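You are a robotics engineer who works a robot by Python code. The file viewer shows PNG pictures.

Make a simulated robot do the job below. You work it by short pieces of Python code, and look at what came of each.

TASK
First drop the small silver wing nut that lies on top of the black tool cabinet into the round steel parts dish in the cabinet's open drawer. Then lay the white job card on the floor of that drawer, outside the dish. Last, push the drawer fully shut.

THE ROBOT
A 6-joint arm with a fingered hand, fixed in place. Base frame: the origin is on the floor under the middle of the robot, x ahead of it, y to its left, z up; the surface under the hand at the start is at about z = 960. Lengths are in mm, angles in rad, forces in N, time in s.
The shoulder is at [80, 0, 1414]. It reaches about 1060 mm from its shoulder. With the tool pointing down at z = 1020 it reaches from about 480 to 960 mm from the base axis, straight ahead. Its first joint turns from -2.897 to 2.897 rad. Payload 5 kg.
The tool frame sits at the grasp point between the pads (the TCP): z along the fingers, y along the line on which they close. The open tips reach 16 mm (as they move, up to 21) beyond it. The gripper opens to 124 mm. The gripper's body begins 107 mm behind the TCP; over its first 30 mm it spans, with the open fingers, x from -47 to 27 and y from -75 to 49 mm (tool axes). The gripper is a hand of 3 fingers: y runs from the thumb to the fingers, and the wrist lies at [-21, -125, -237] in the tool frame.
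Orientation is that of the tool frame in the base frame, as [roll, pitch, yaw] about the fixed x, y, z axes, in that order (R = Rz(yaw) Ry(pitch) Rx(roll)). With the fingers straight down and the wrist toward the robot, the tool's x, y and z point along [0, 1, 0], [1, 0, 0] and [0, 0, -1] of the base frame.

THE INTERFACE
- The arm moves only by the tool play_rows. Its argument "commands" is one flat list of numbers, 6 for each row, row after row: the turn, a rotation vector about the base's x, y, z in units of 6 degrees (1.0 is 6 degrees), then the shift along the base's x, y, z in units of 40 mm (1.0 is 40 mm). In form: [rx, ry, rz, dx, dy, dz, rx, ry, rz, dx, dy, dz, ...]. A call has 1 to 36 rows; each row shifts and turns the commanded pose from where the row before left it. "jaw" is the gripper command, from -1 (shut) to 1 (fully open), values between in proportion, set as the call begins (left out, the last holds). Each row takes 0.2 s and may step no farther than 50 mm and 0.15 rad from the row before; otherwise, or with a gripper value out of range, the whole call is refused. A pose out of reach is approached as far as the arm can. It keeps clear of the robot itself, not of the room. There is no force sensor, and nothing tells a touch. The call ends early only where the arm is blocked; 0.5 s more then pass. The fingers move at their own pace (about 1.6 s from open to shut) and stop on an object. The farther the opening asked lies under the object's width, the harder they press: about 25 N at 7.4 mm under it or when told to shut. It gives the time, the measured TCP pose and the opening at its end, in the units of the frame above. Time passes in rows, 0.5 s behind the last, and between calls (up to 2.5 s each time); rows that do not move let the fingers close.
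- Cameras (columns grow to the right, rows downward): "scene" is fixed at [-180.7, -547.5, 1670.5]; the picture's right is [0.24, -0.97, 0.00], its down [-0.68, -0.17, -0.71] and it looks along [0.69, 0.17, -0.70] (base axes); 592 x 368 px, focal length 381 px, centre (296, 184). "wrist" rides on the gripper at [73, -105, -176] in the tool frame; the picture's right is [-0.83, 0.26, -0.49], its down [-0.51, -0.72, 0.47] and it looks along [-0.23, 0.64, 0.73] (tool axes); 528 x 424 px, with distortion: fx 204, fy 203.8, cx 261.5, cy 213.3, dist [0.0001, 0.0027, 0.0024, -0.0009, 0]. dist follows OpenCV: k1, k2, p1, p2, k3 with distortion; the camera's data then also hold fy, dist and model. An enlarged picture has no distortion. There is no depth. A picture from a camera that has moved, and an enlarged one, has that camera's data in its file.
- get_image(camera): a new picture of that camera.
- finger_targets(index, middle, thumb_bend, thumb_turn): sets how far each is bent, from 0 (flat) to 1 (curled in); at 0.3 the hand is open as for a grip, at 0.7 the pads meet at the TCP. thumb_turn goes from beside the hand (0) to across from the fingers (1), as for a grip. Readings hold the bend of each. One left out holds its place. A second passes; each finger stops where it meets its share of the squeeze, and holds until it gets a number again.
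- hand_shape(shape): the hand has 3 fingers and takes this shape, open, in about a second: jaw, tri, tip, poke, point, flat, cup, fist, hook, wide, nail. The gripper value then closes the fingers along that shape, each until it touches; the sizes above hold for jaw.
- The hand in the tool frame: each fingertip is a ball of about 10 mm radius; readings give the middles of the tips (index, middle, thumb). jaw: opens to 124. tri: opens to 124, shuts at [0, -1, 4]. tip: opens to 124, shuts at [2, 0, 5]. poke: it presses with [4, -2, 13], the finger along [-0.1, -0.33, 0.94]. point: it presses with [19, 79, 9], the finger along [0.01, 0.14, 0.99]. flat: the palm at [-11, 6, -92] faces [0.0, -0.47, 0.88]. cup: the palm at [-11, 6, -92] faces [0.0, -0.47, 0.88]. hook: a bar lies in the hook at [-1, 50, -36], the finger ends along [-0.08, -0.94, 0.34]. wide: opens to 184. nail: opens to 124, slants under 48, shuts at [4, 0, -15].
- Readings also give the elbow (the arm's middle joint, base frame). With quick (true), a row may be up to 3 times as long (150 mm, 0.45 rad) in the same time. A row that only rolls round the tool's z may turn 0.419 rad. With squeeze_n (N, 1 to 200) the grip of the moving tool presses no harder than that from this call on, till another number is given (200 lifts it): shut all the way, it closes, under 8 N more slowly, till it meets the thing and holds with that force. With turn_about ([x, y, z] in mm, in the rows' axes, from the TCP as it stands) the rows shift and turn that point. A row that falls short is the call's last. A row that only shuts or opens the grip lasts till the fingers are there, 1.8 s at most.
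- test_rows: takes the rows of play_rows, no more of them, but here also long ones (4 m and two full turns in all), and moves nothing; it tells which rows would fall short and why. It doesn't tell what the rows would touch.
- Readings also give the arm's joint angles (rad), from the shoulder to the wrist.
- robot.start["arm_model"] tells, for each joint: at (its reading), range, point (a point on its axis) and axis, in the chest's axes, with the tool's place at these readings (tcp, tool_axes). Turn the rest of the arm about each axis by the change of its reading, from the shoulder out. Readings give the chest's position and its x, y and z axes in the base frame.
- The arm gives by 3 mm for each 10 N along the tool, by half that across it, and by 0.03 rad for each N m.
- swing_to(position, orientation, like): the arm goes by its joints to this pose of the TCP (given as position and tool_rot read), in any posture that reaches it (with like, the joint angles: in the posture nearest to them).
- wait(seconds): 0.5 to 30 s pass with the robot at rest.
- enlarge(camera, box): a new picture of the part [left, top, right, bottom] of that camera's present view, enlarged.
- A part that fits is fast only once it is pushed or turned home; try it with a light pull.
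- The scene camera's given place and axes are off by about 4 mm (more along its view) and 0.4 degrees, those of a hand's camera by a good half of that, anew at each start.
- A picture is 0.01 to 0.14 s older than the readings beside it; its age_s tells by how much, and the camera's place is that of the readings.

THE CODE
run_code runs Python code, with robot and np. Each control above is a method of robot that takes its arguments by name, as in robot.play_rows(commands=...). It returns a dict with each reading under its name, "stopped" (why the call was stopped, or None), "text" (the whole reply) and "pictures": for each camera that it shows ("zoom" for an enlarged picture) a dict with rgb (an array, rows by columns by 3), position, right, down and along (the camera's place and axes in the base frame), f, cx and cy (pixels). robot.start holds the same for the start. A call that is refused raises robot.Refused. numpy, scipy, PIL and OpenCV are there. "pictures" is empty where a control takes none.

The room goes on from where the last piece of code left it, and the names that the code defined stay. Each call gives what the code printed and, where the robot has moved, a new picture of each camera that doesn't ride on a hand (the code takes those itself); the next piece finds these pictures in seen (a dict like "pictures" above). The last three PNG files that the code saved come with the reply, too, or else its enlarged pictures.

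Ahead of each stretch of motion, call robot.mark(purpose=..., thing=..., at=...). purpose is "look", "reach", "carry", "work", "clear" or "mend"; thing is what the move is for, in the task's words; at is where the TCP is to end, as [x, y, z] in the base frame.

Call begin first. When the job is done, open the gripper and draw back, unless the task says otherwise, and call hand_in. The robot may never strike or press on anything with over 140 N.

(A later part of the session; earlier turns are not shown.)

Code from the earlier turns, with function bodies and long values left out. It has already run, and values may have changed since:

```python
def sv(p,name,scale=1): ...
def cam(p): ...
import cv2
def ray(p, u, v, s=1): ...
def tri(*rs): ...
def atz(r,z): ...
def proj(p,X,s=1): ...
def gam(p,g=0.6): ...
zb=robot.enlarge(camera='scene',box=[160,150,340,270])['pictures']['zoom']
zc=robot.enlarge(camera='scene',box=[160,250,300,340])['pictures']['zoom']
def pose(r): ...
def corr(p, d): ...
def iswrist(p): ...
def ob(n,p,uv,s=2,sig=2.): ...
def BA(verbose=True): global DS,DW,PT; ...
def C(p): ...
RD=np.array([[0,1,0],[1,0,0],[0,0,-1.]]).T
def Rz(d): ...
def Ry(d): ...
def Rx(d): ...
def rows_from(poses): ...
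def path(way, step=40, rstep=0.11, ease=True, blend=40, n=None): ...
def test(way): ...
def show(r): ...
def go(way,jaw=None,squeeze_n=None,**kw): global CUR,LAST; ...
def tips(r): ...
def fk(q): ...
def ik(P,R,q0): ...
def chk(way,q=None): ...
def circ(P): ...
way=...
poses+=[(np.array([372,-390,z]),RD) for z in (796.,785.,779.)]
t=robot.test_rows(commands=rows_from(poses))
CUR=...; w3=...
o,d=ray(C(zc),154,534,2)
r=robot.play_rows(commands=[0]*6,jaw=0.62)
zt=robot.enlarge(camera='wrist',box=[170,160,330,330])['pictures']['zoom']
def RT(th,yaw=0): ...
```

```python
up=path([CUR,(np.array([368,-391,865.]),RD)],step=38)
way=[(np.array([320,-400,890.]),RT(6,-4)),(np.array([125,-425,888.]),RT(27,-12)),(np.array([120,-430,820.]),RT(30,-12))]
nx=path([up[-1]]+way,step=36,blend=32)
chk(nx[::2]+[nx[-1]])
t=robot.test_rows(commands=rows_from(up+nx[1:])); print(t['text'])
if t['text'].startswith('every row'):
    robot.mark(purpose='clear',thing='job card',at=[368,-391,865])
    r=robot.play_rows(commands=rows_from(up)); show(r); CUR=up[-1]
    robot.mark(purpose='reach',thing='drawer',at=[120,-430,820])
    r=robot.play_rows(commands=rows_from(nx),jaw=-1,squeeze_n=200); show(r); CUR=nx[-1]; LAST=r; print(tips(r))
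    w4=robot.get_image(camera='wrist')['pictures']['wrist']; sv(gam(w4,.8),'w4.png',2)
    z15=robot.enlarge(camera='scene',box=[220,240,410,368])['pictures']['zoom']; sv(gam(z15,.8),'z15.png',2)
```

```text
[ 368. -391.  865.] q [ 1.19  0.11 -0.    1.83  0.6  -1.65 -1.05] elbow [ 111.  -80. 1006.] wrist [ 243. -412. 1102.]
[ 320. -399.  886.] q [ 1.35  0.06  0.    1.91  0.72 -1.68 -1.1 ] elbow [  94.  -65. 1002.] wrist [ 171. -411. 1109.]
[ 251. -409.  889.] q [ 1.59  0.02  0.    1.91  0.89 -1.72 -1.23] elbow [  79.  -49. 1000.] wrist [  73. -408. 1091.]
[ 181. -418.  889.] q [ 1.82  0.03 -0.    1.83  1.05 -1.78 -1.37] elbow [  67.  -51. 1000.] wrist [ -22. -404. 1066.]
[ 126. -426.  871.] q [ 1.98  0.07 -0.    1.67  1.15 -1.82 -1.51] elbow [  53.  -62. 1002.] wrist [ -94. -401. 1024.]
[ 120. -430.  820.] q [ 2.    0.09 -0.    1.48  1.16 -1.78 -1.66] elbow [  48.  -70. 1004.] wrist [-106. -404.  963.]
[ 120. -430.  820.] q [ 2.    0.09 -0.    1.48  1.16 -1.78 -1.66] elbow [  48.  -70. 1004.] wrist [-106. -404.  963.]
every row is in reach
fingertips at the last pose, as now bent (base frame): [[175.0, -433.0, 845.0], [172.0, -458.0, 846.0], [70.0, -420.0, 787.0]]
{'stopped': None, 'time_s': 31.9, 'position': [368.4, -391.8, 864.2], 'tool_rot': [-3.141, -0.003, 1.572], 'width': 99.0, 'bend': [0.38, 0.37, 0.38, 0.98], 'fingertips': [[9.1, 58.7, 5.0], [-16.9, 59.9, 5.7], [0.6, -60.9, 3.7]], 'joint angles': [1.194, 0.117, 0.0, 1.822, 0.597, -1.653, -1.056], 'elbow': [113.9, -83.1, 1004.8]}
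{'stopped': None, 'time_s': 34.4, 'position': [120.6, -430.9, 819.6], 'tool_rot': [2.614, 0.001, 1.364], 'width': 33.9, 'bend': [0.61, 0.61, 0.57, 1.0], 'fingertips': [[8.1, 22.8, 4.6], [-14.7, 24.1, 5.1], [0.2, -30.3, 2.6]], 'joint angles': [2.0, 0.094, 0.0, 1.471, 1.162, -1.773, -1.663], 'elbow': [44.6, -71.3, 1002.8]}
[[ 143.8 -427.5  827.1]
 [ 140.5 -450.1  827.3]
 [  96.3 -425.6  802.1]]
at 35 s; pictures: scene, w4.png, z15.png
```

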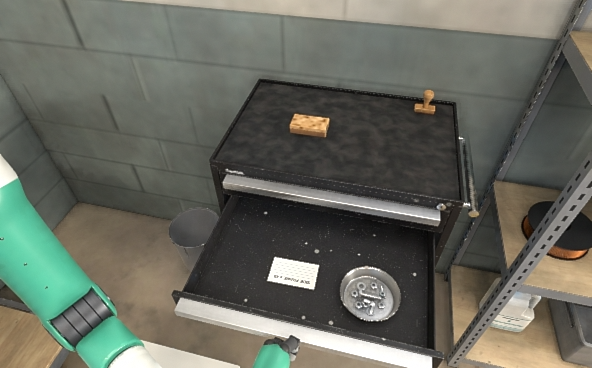

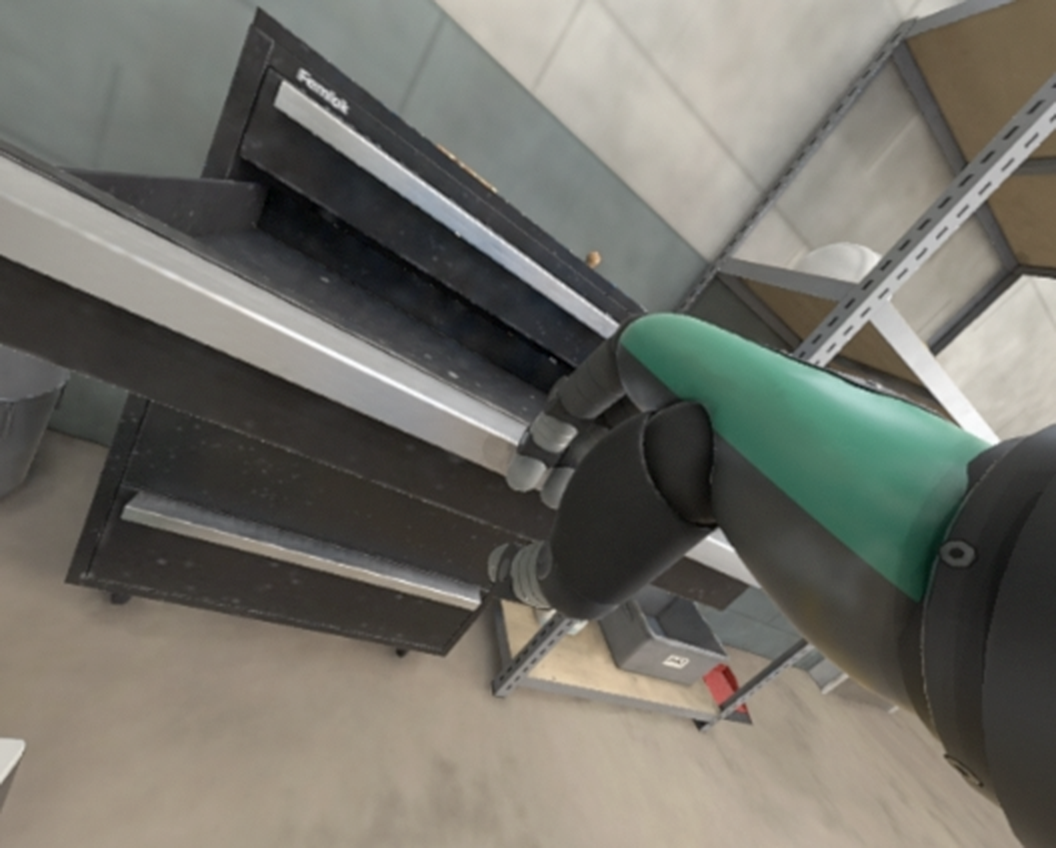

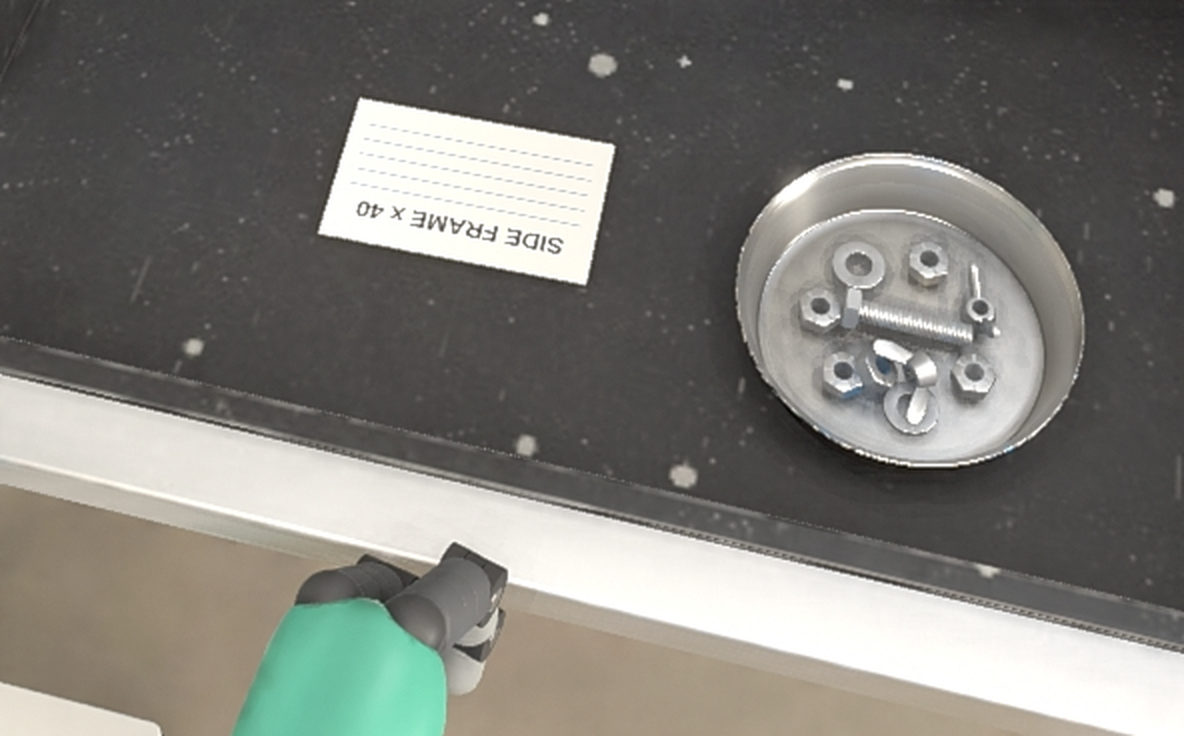

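```python
def atx(r,x):
    o,d=r; return (o+d*(x-o[0])/d[0]).round(1)
for uv in [(250,302),(450,408)]: print('top edge',atx(ray(C(w4),*uv,2),162),atz(ray(C(w4),*uv,2),834))
for uv in [(0,254),(250,365),(480,464)]: print('low edge',atx(ray(C(w4),*uv,2),162))
xs=[120,128,138,148,160,176,196,220,246,272,298,324,350,376,400,421,439,453,464,472,478,483]
def pushpose(x):
    u=np.clip((x-120)/(420-120),0,1)
    return (np.array([x,-430.,820-1.5*u]),RT(30+15*u,-12*(1-u)))
pp=[pushpose(x) for x in xs]
print(robot.test_rows(commands=rows_from(pp))['text'])
chk(pp[::5]+[pp[-1]])
```

```text
top edge [ 162.  -274.6  840.7] [ 178.7 -270.8  834. ]
top edge [ 162.  -375.7  837. ] [ 169.3 -377.7  834. ]
low edge [ 162.  -197.4  813.3]
low edge [ 162.  -283.7  812.1]
low edge [ 162.  -409.6  813. ]
every row is in reach
fingertips at the last pose, as now bent (base frame): [[493.0, -422.0, 819.0], [494.0, -445.0, 821.0], [475.0, -429.0, 804.0]]
[ 120. -430.  820.] q [ 2.    0.09 -0.    1.48  1.16 -1.78 -1.66] elbow [  48.  -70. 1004.] wrist [-106. -404.  963.]
[ 176. -430.  820.] q [ 1.89  0.06 -0.    1.48  1.21 -1.7  -1.65] elbow [  59.  -64. 1002.] wrist [ -58. -411.  952.]
[ 298. -430.  819.] q [ 1.64  0.07 -0.    1.4   1.33 -1.53 -1.67] elbow [  75.  -69. 1002.] wrist [  51. -430.  926.]
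[ 421. -430.  818.] q [ 1.38  0.16  0.    1.21  1.47 -1.36 -1.75] elbow [  99. -105. 1010.] wrist [ 165. -451.  898.]
[ 478. -430.  818.] q [ 1.27  0.2  -0.    1.16  1.49 -1.25 -1.75] elbow [ 116. -116. 1015.] wrist [ 222. -451.  898.]
[ 483. -430.  818.] q [ 1.26  0.2  -0.    1.15  1.5  -1.24 -1.75] elbow [ 118. -117. 1015.] wrist [ 227. -451.  898.]
at 35 s; pictures: scene
```

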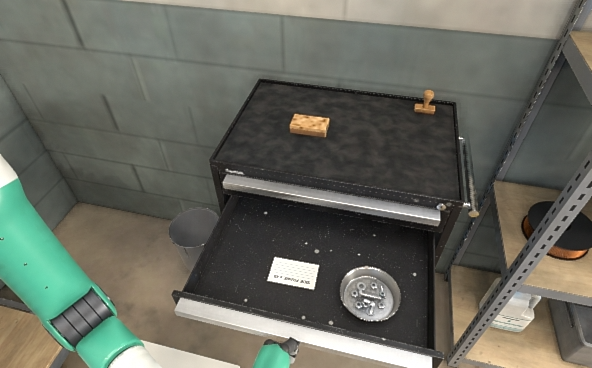

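```python
robot.mark(purpose='work',thing='drawer',at=[483,-430,821])
pp=[CUR]+[(p+[0,0,3],R) for p,R in pp[1:]]
r=robot.play_rows(commands=rows_from(pp)); show(r); CUR=pp[-1]; LAST=r; print(tips(r))
w5=robot.get_image(camera='wrist')['pictures']['wrist']; sv(gam(w5,.8),'w5.png',2)
z16=robot.enlarge(camera='scene',box=[380,170,490,270])['pictures']['zoom']; sv(gam(z16),'z16.png',2)
z17=robot.enlarge(camera='scene',box=[200,150,310,240])['pictures']['zoom']; sv(gam(z17),'z17.png',2)
```

```text
{'stopped': None, 'time_s': 40.0, 'position': [483.7, -430.6, 821.1], 'tool_rot': [2.36, 0.0, 1.572], 'width': 0.1, 'bend': [0.71, 0.72, 0.71, 1.0], 'fingertips': [[7.2, 4.6, 4.7], [-15.4, 0.6, 2.3], [-1.2, -6.1, 3.1]], 'joint angles': [1.255, 0.208, 0.0, 1.157, 1.489, -1.234, -1.742], 'elbow': [117.3, -117.6, 1017.4]}
[[ 490.3 -423.4  821. ]
 [ 485.8 -446.   819.9]
 [ 481.6 -431.8  814.6]]
at 40 s; pictures: scene, w5.png, z16.png, z17.png
```

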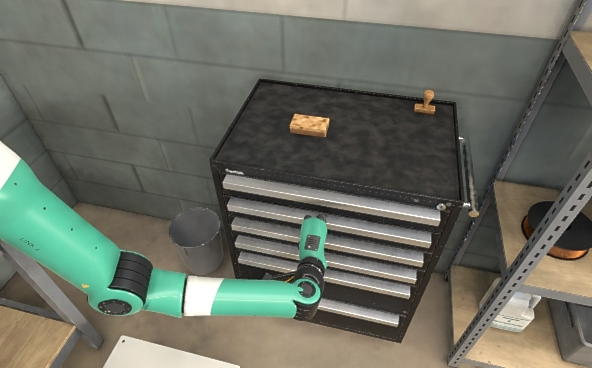

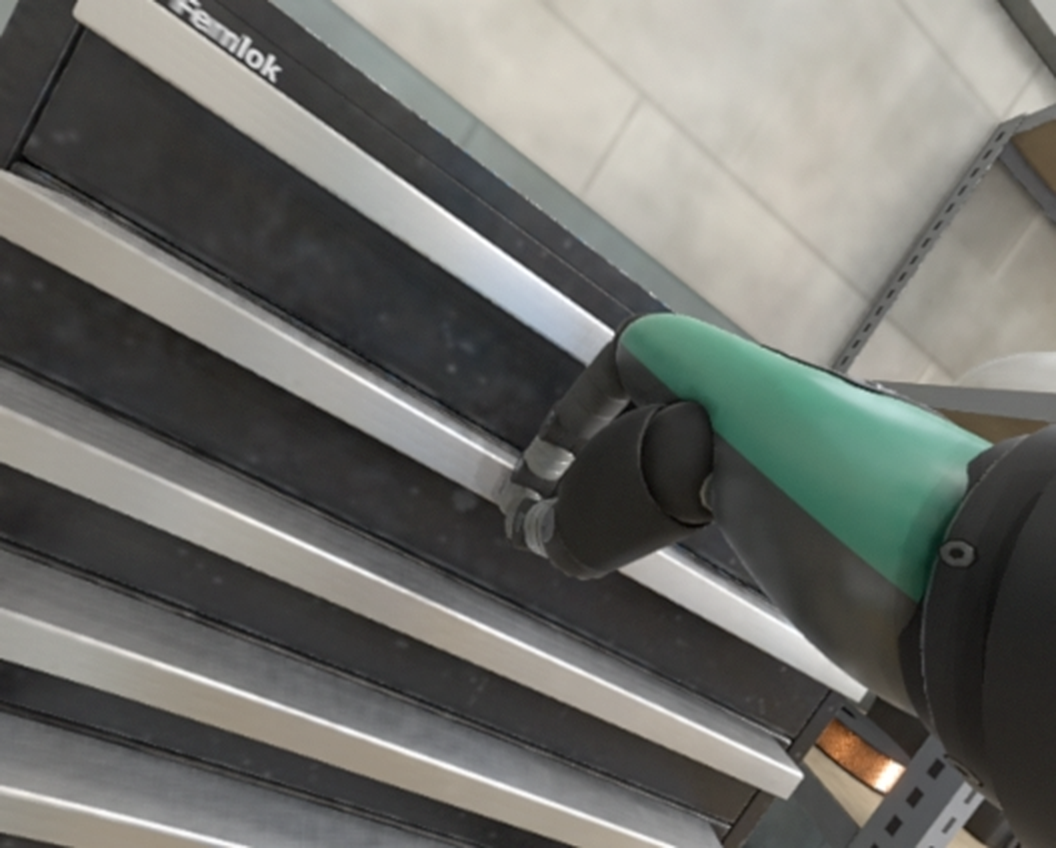

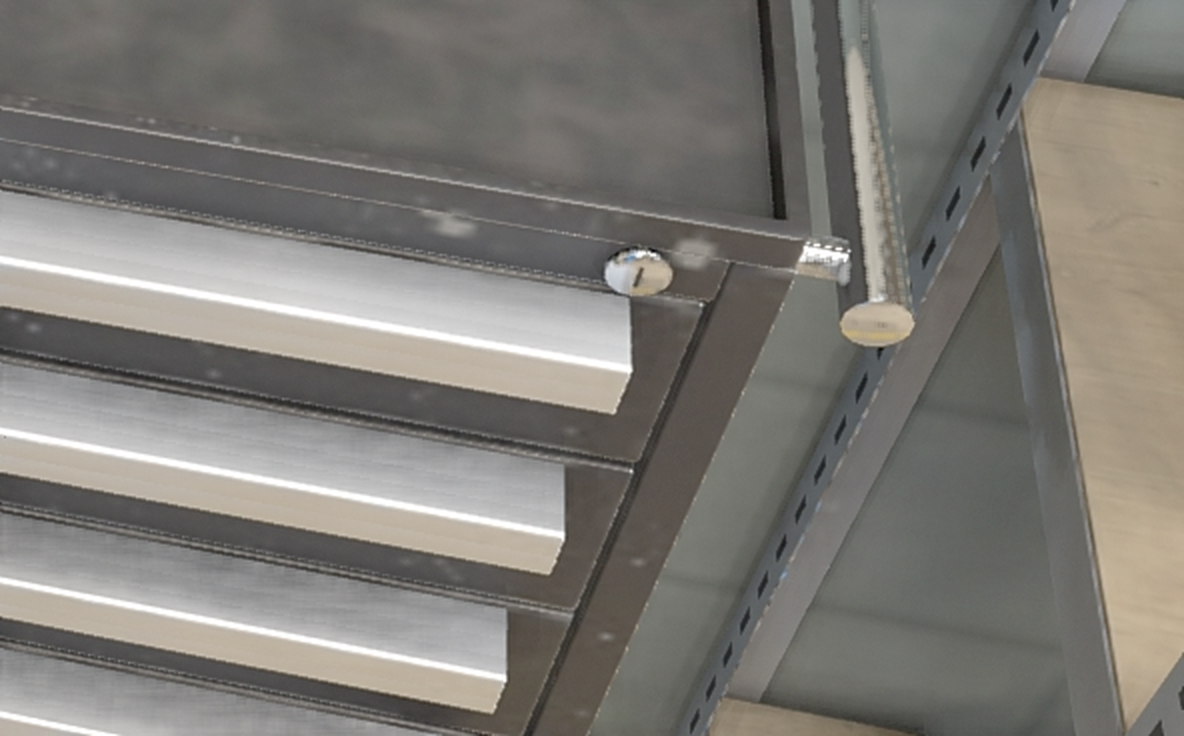

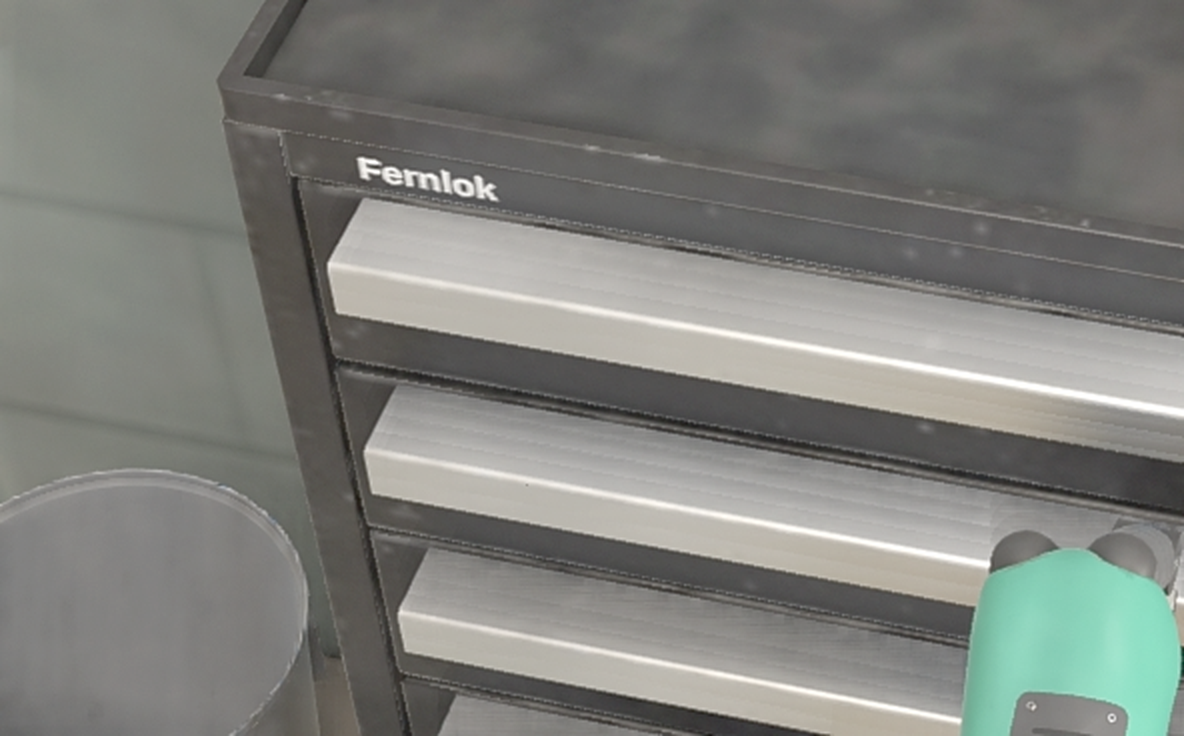

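```python
z18=robot.enlarge(camera='scene',box=[205,170,270,232])['pictures']['zoom']; sv(gam(z18),'z18.png',2)
zu=robot.enlarge(camera='wrist',box=[370,310,460,400])['pictures']['zoom']; sv(gam(zu),'zu.png',2)
zv=robot.enlarge(camera='wrist',box=[0,30,90,120])['pictures']['zoom']; sv(gam(zv,.5),'zv.png',2)
def aty(r,y):
    o,d=r; return (o+d*(y-o[1])/d[1]).round(1)
for uv in [(328,264),(364,452),(398,613)]: print(aty(ray(C(z17),*uv,2),-158.4))
for uv in [(631,372),(565,534),(506,678)]: print(aty(ray(C(z16),*uv,2),-740.6))
```

```text
[ 503.5 -158.4  929.3]
[ 501.5 -158.4  836.2]
[ 502.  -158.4  744.2]
[ 503.7 -740.6  926.3]
[ 505.5 -740.6  832.2]
[ 507.7 -740.6  736.1]
at 40 s; pictures: z18.png, zu.png, zv.png
```

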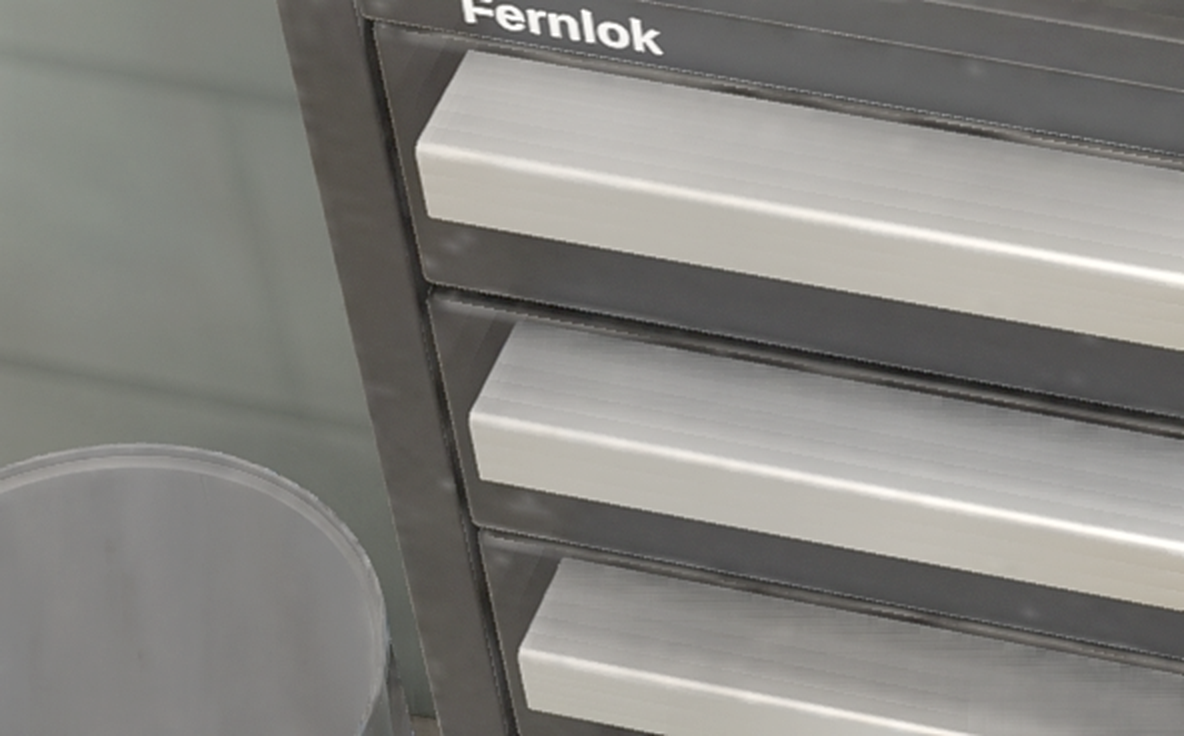

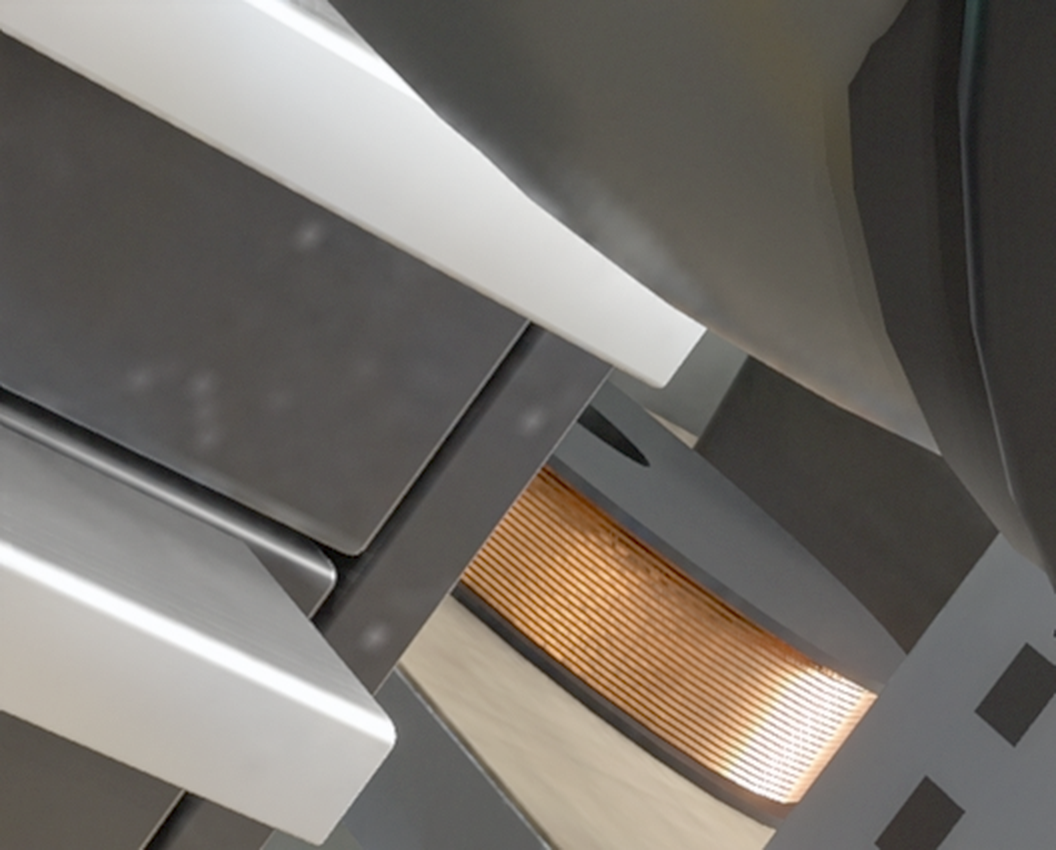

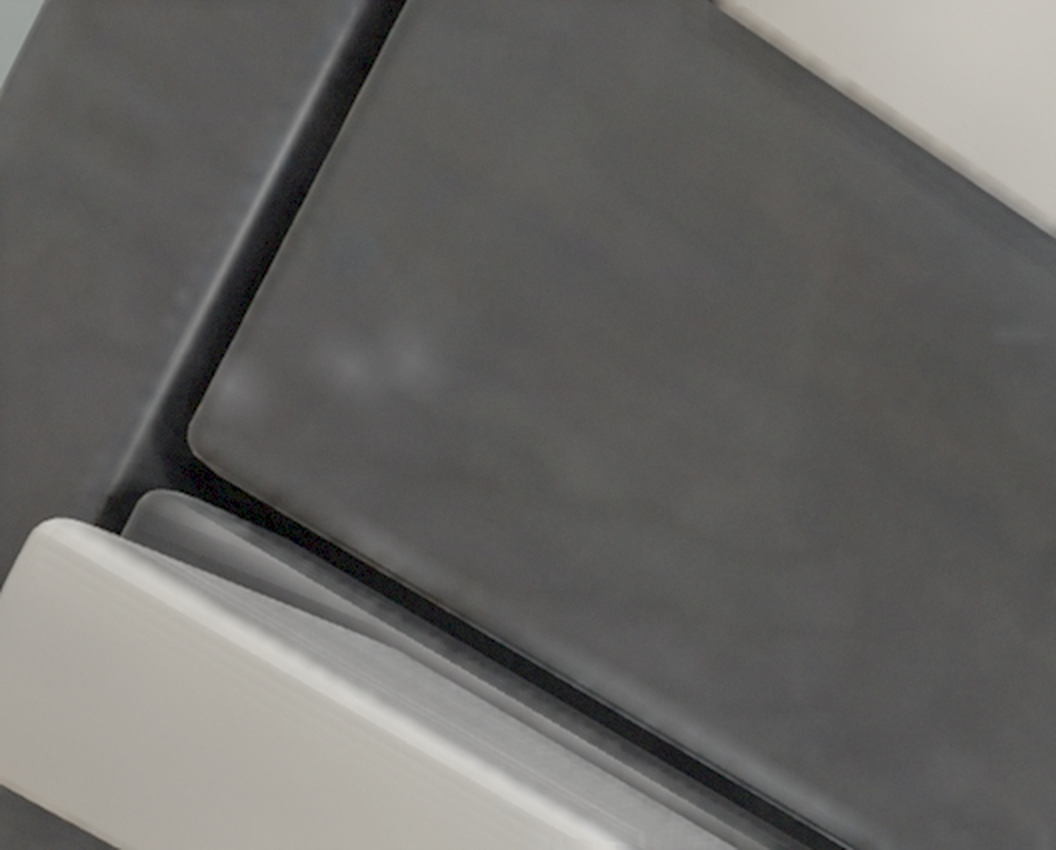

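```python
robot.mark(purpose='work',thing='drawer',at=[487,-430,821])
r=go([(CUR[0]+[4,0,0],CUR[1])],n=2,ease=False); print(tips(r))
z19=robot.enlarge(camera='scene',box=[205,170,270,232])['pictures']['zoom']; sv(gam(z19),'z19.png',2)
zu2=robot.enlarge(camera='wrist',box=[370,310,460,400])['pictures']['zoom']; sv(gam(zu2),'zu2.png',2)
zv2=robot.enlarge(camera='wrist',box=[0,30,90,120])['pictures']['zoom']; sv(gam(zv2,.5),'zv2.png',2)
```

```text
2 rows
{'stopped': None, 'time_s': 40.7, 'position': [486.3, -431.5, 821.4], 'tool_rot': [2.36, 0.001, 1.569], 'width': 0.1, 'bend': [0.71, 0.72, 0.71, 1.0], 'fingertips': [[7.2, 4.6, 4.7], [-15.1, 1.3, 1.9], [-1.2, -6.1, 3.1]], 'joint angles': [1.25, 0.208, 0.0, 1.157, 1.491, -1.229, -1.74], 'elbow': [117.3, -117.6, 1017.4]}
[[ 492.9 -424.3  821.3]
 [ 488.5 -446.6  821. ]
 [ 484.2 -432.7  814.9]]
at 41 s; pictures: scene, z19.png, zu2.png, zv2.png
```

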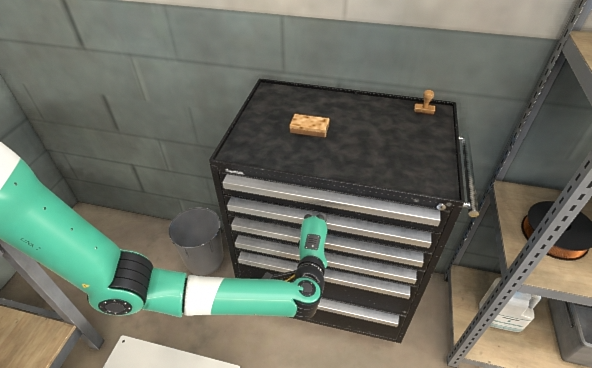

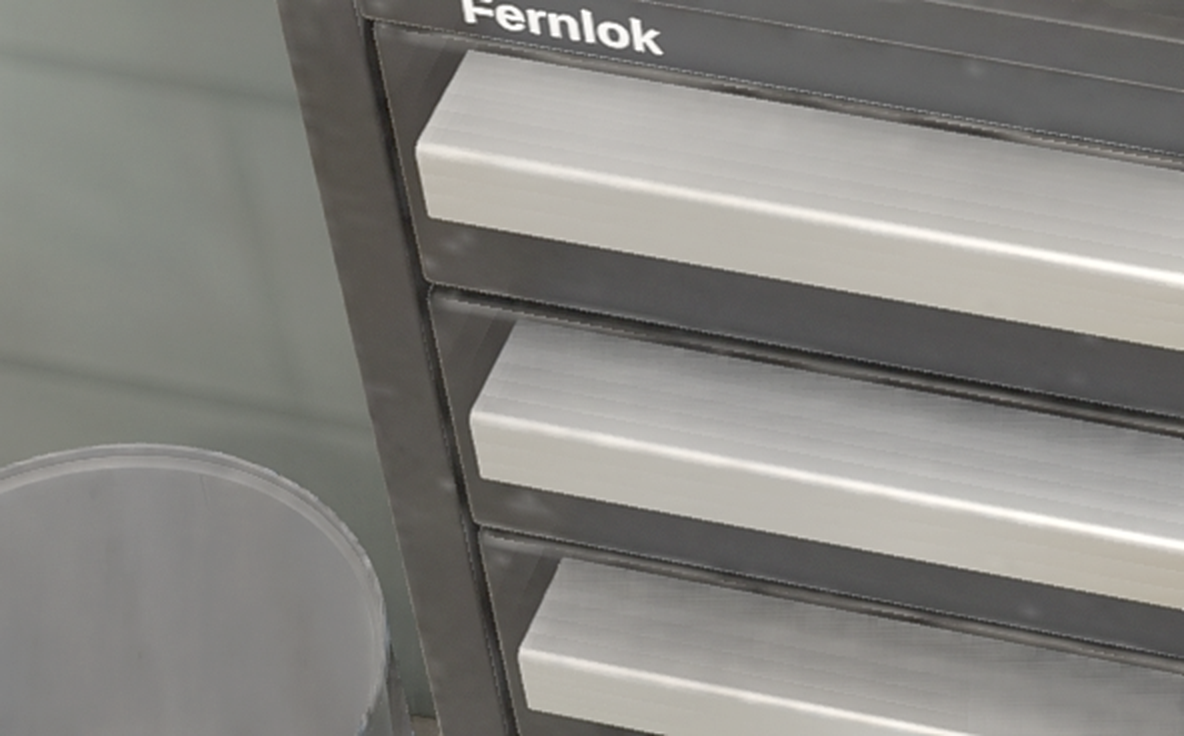

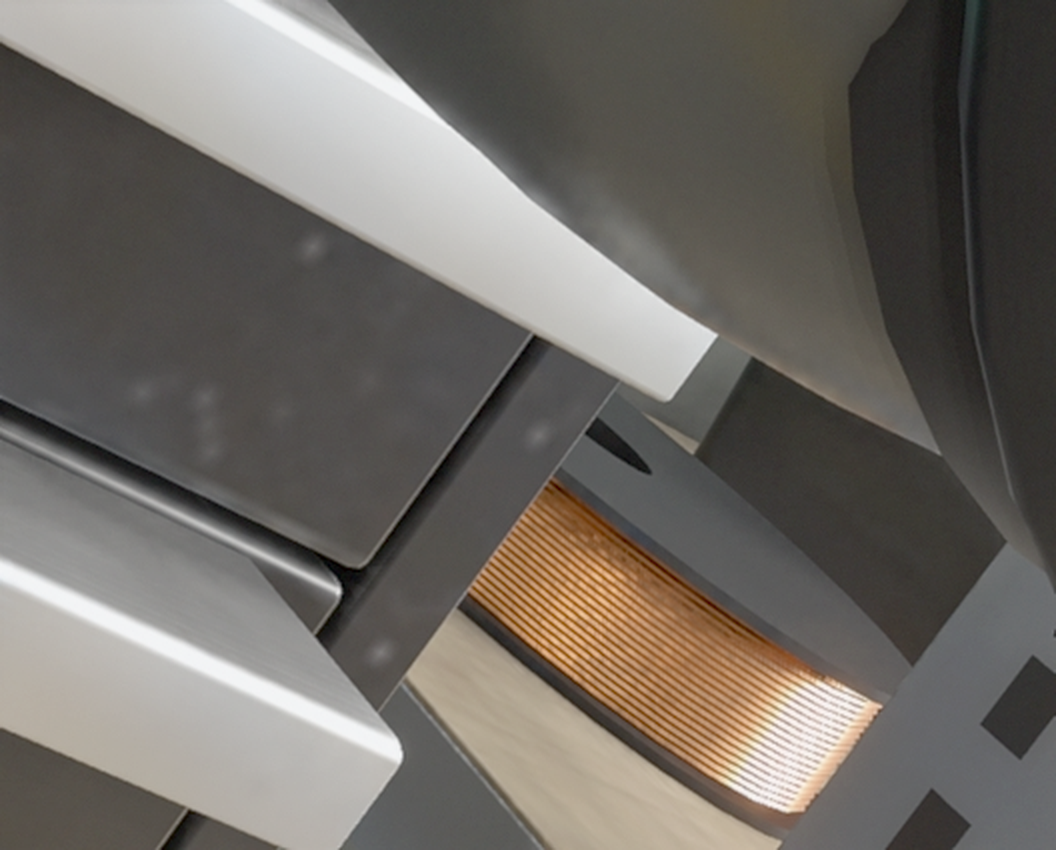

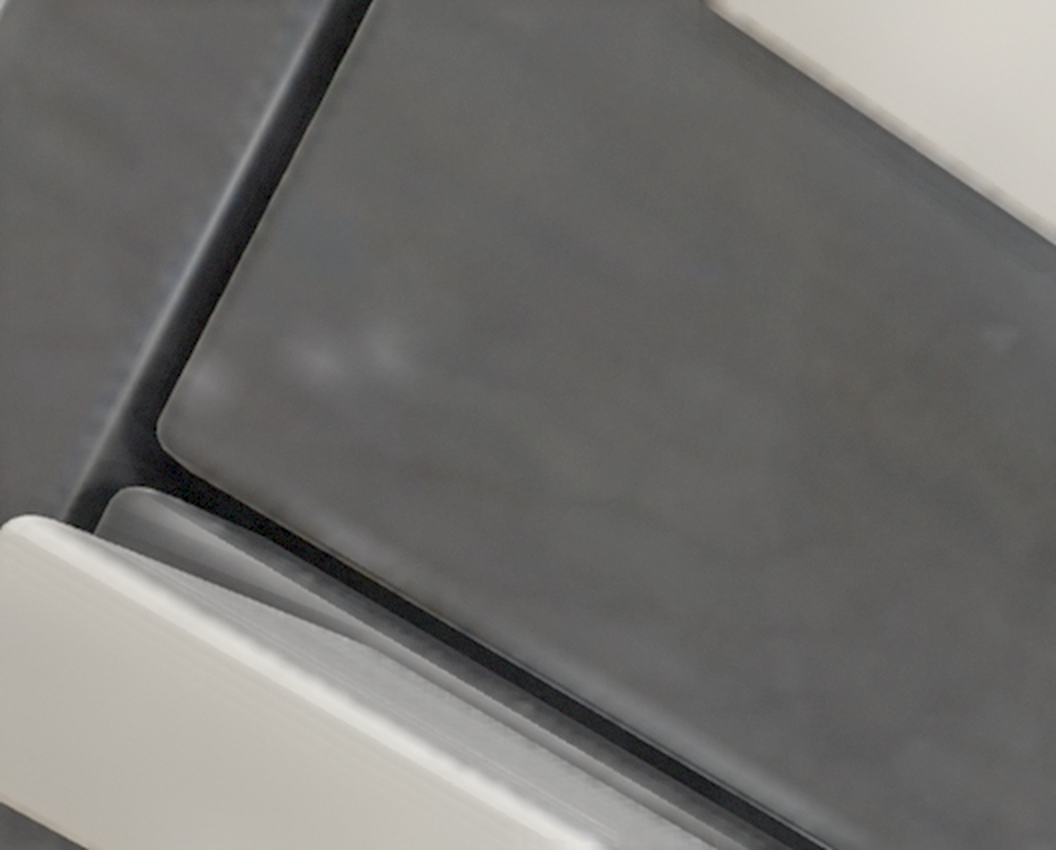

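```python
robot.mark(purpose='clear',thing='drawer',at=[320,-430,900])
r=go([(CUR[0]+[-40,0,4],CUR[1])],n=2,ease=False)
r=go([(np.array([320,-430,900.]),RT(30))],jaw=1,step=24)
z20=robot.enlarge(camera='scene',box=[205,170,270,232])['pictures']['zoom']; sv(gam(z20),'z20.png',2)
z21=robot.enlarge(camera='scene',box=[200,70,490,350])['pictures']['zoom']; sv(gam(z21,.8),'z21.png',2)
a=cv2.cvtColor(z19['rgb'],cv2.COLOR_RGB2GRAY).astype(np.float32)[175:250,225:300]; b=cv2.cvtColor(z20['rgb'],cv2.COLOR_RGB2GRAY).astype(np.float32)[175:250,225:300]
print('handle shift px',cv2.phaseCorrelate(a,b))
```

```text
2 rows
{'stopped': None, 'time_s': 41.6, 'position': [444.4, -429.3, 824.8], 'tool_rot': [2.36, 0.001, 1.569], 'width': 0.1, 'bend': [0.71, 0.72, 0.71, 1.0], 'fingertips': [[7.2, 4.6, 4.7], [-14.4, 0.9, 3.1], [-0.7, -5.8, 2.3]], 'joint angles': [1.33, 0.169, 0.0, 1.218, 1.47, -1.311, -1.724], 'elbow': [106.2, -108.5, 1009.5]}
8 rows
{'stopped': None, 'time_s': 43.5, 'position': [319.5, -430.6, 897.9], 'tool_rot': [2.62, 0.001, 1.574], 'width': 117.2, 'bend': [0.32, 0.3, 0.34, 0.97], 'fingertips': [[8.3, 67.1, 5.1], [-15.9, 71.6, 4.9], [-0.1, -72.7, 2.3]], 'joint angles': [1.541, 0.11, 0.0, 1.669, 1.169, -1.627, -1.37], 'elbow': [81.7, -86.4, 1005.2]}
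handle shift px ((0.5127987850763631, 0.5035686458422717), 0.9673448391384548)
at 44 s; pictures: scene, z20.png, z21.png
```

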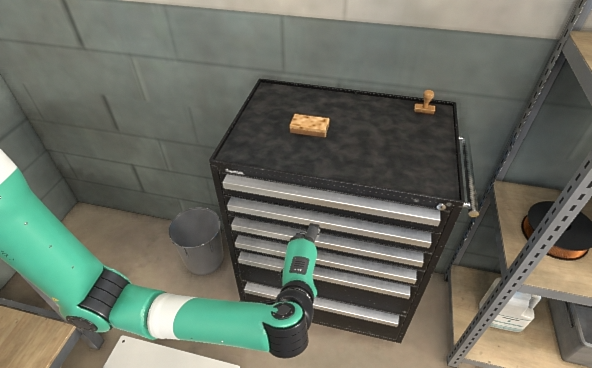

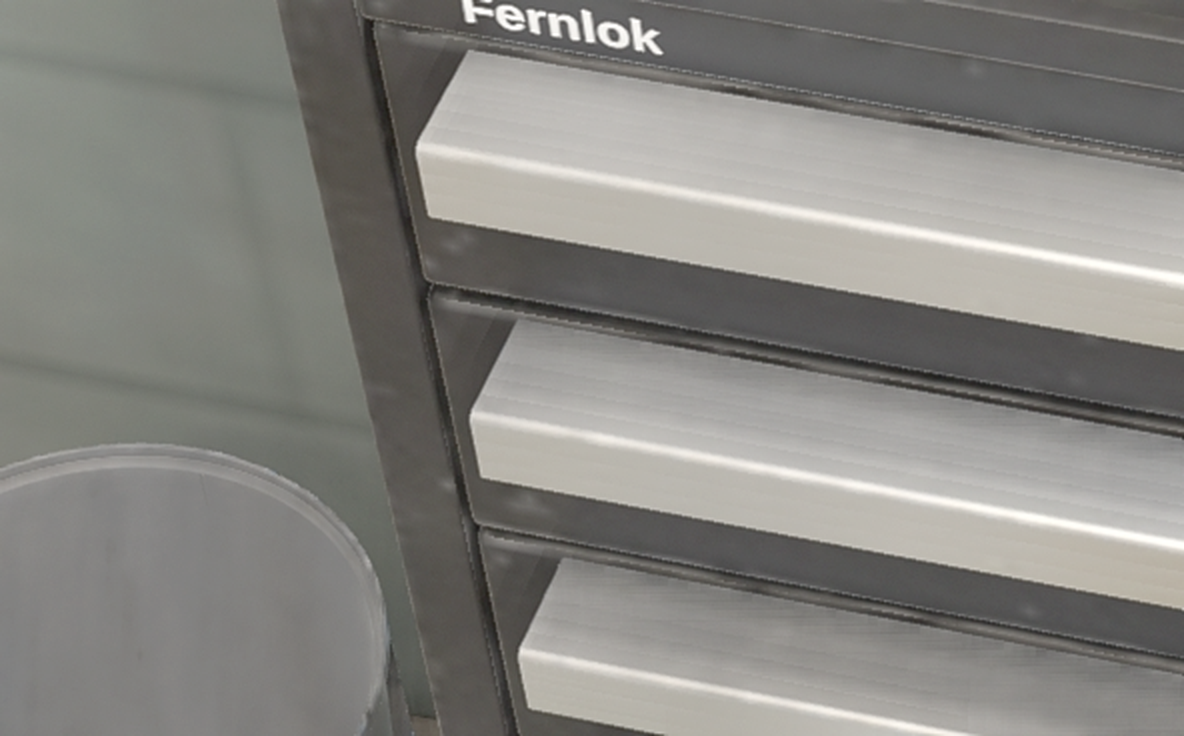

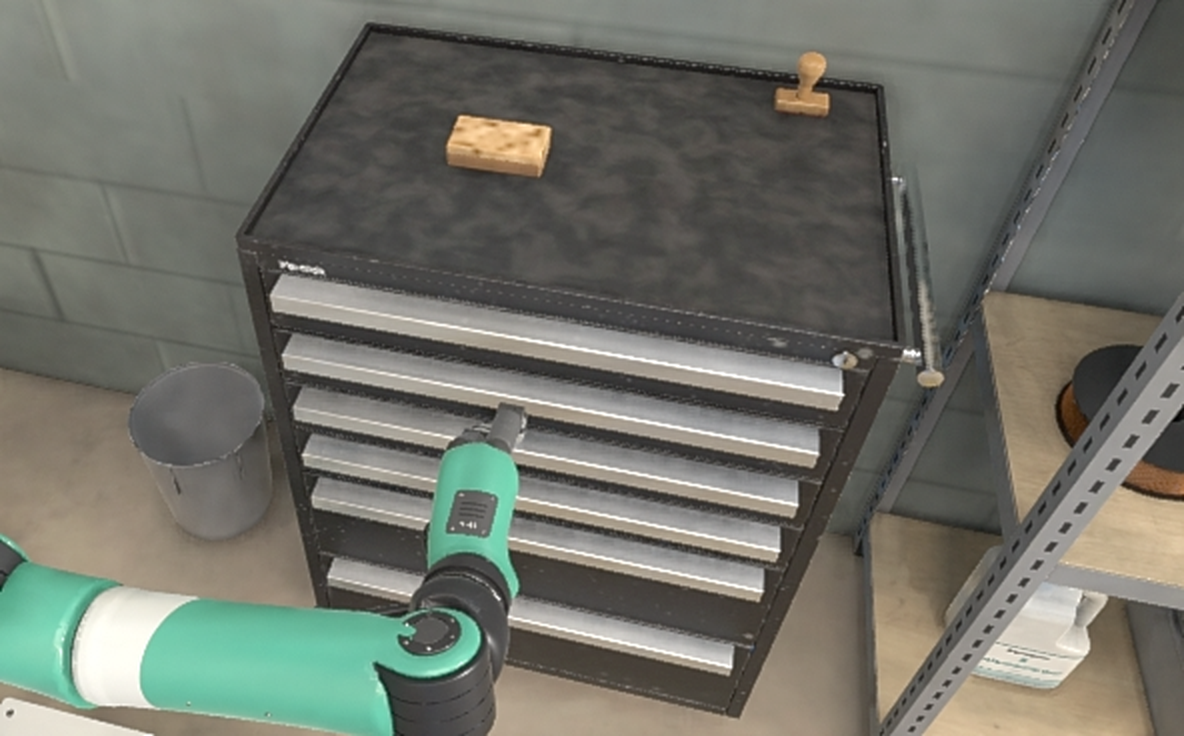

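Request:
hand_in()

```text
Handed in.
```

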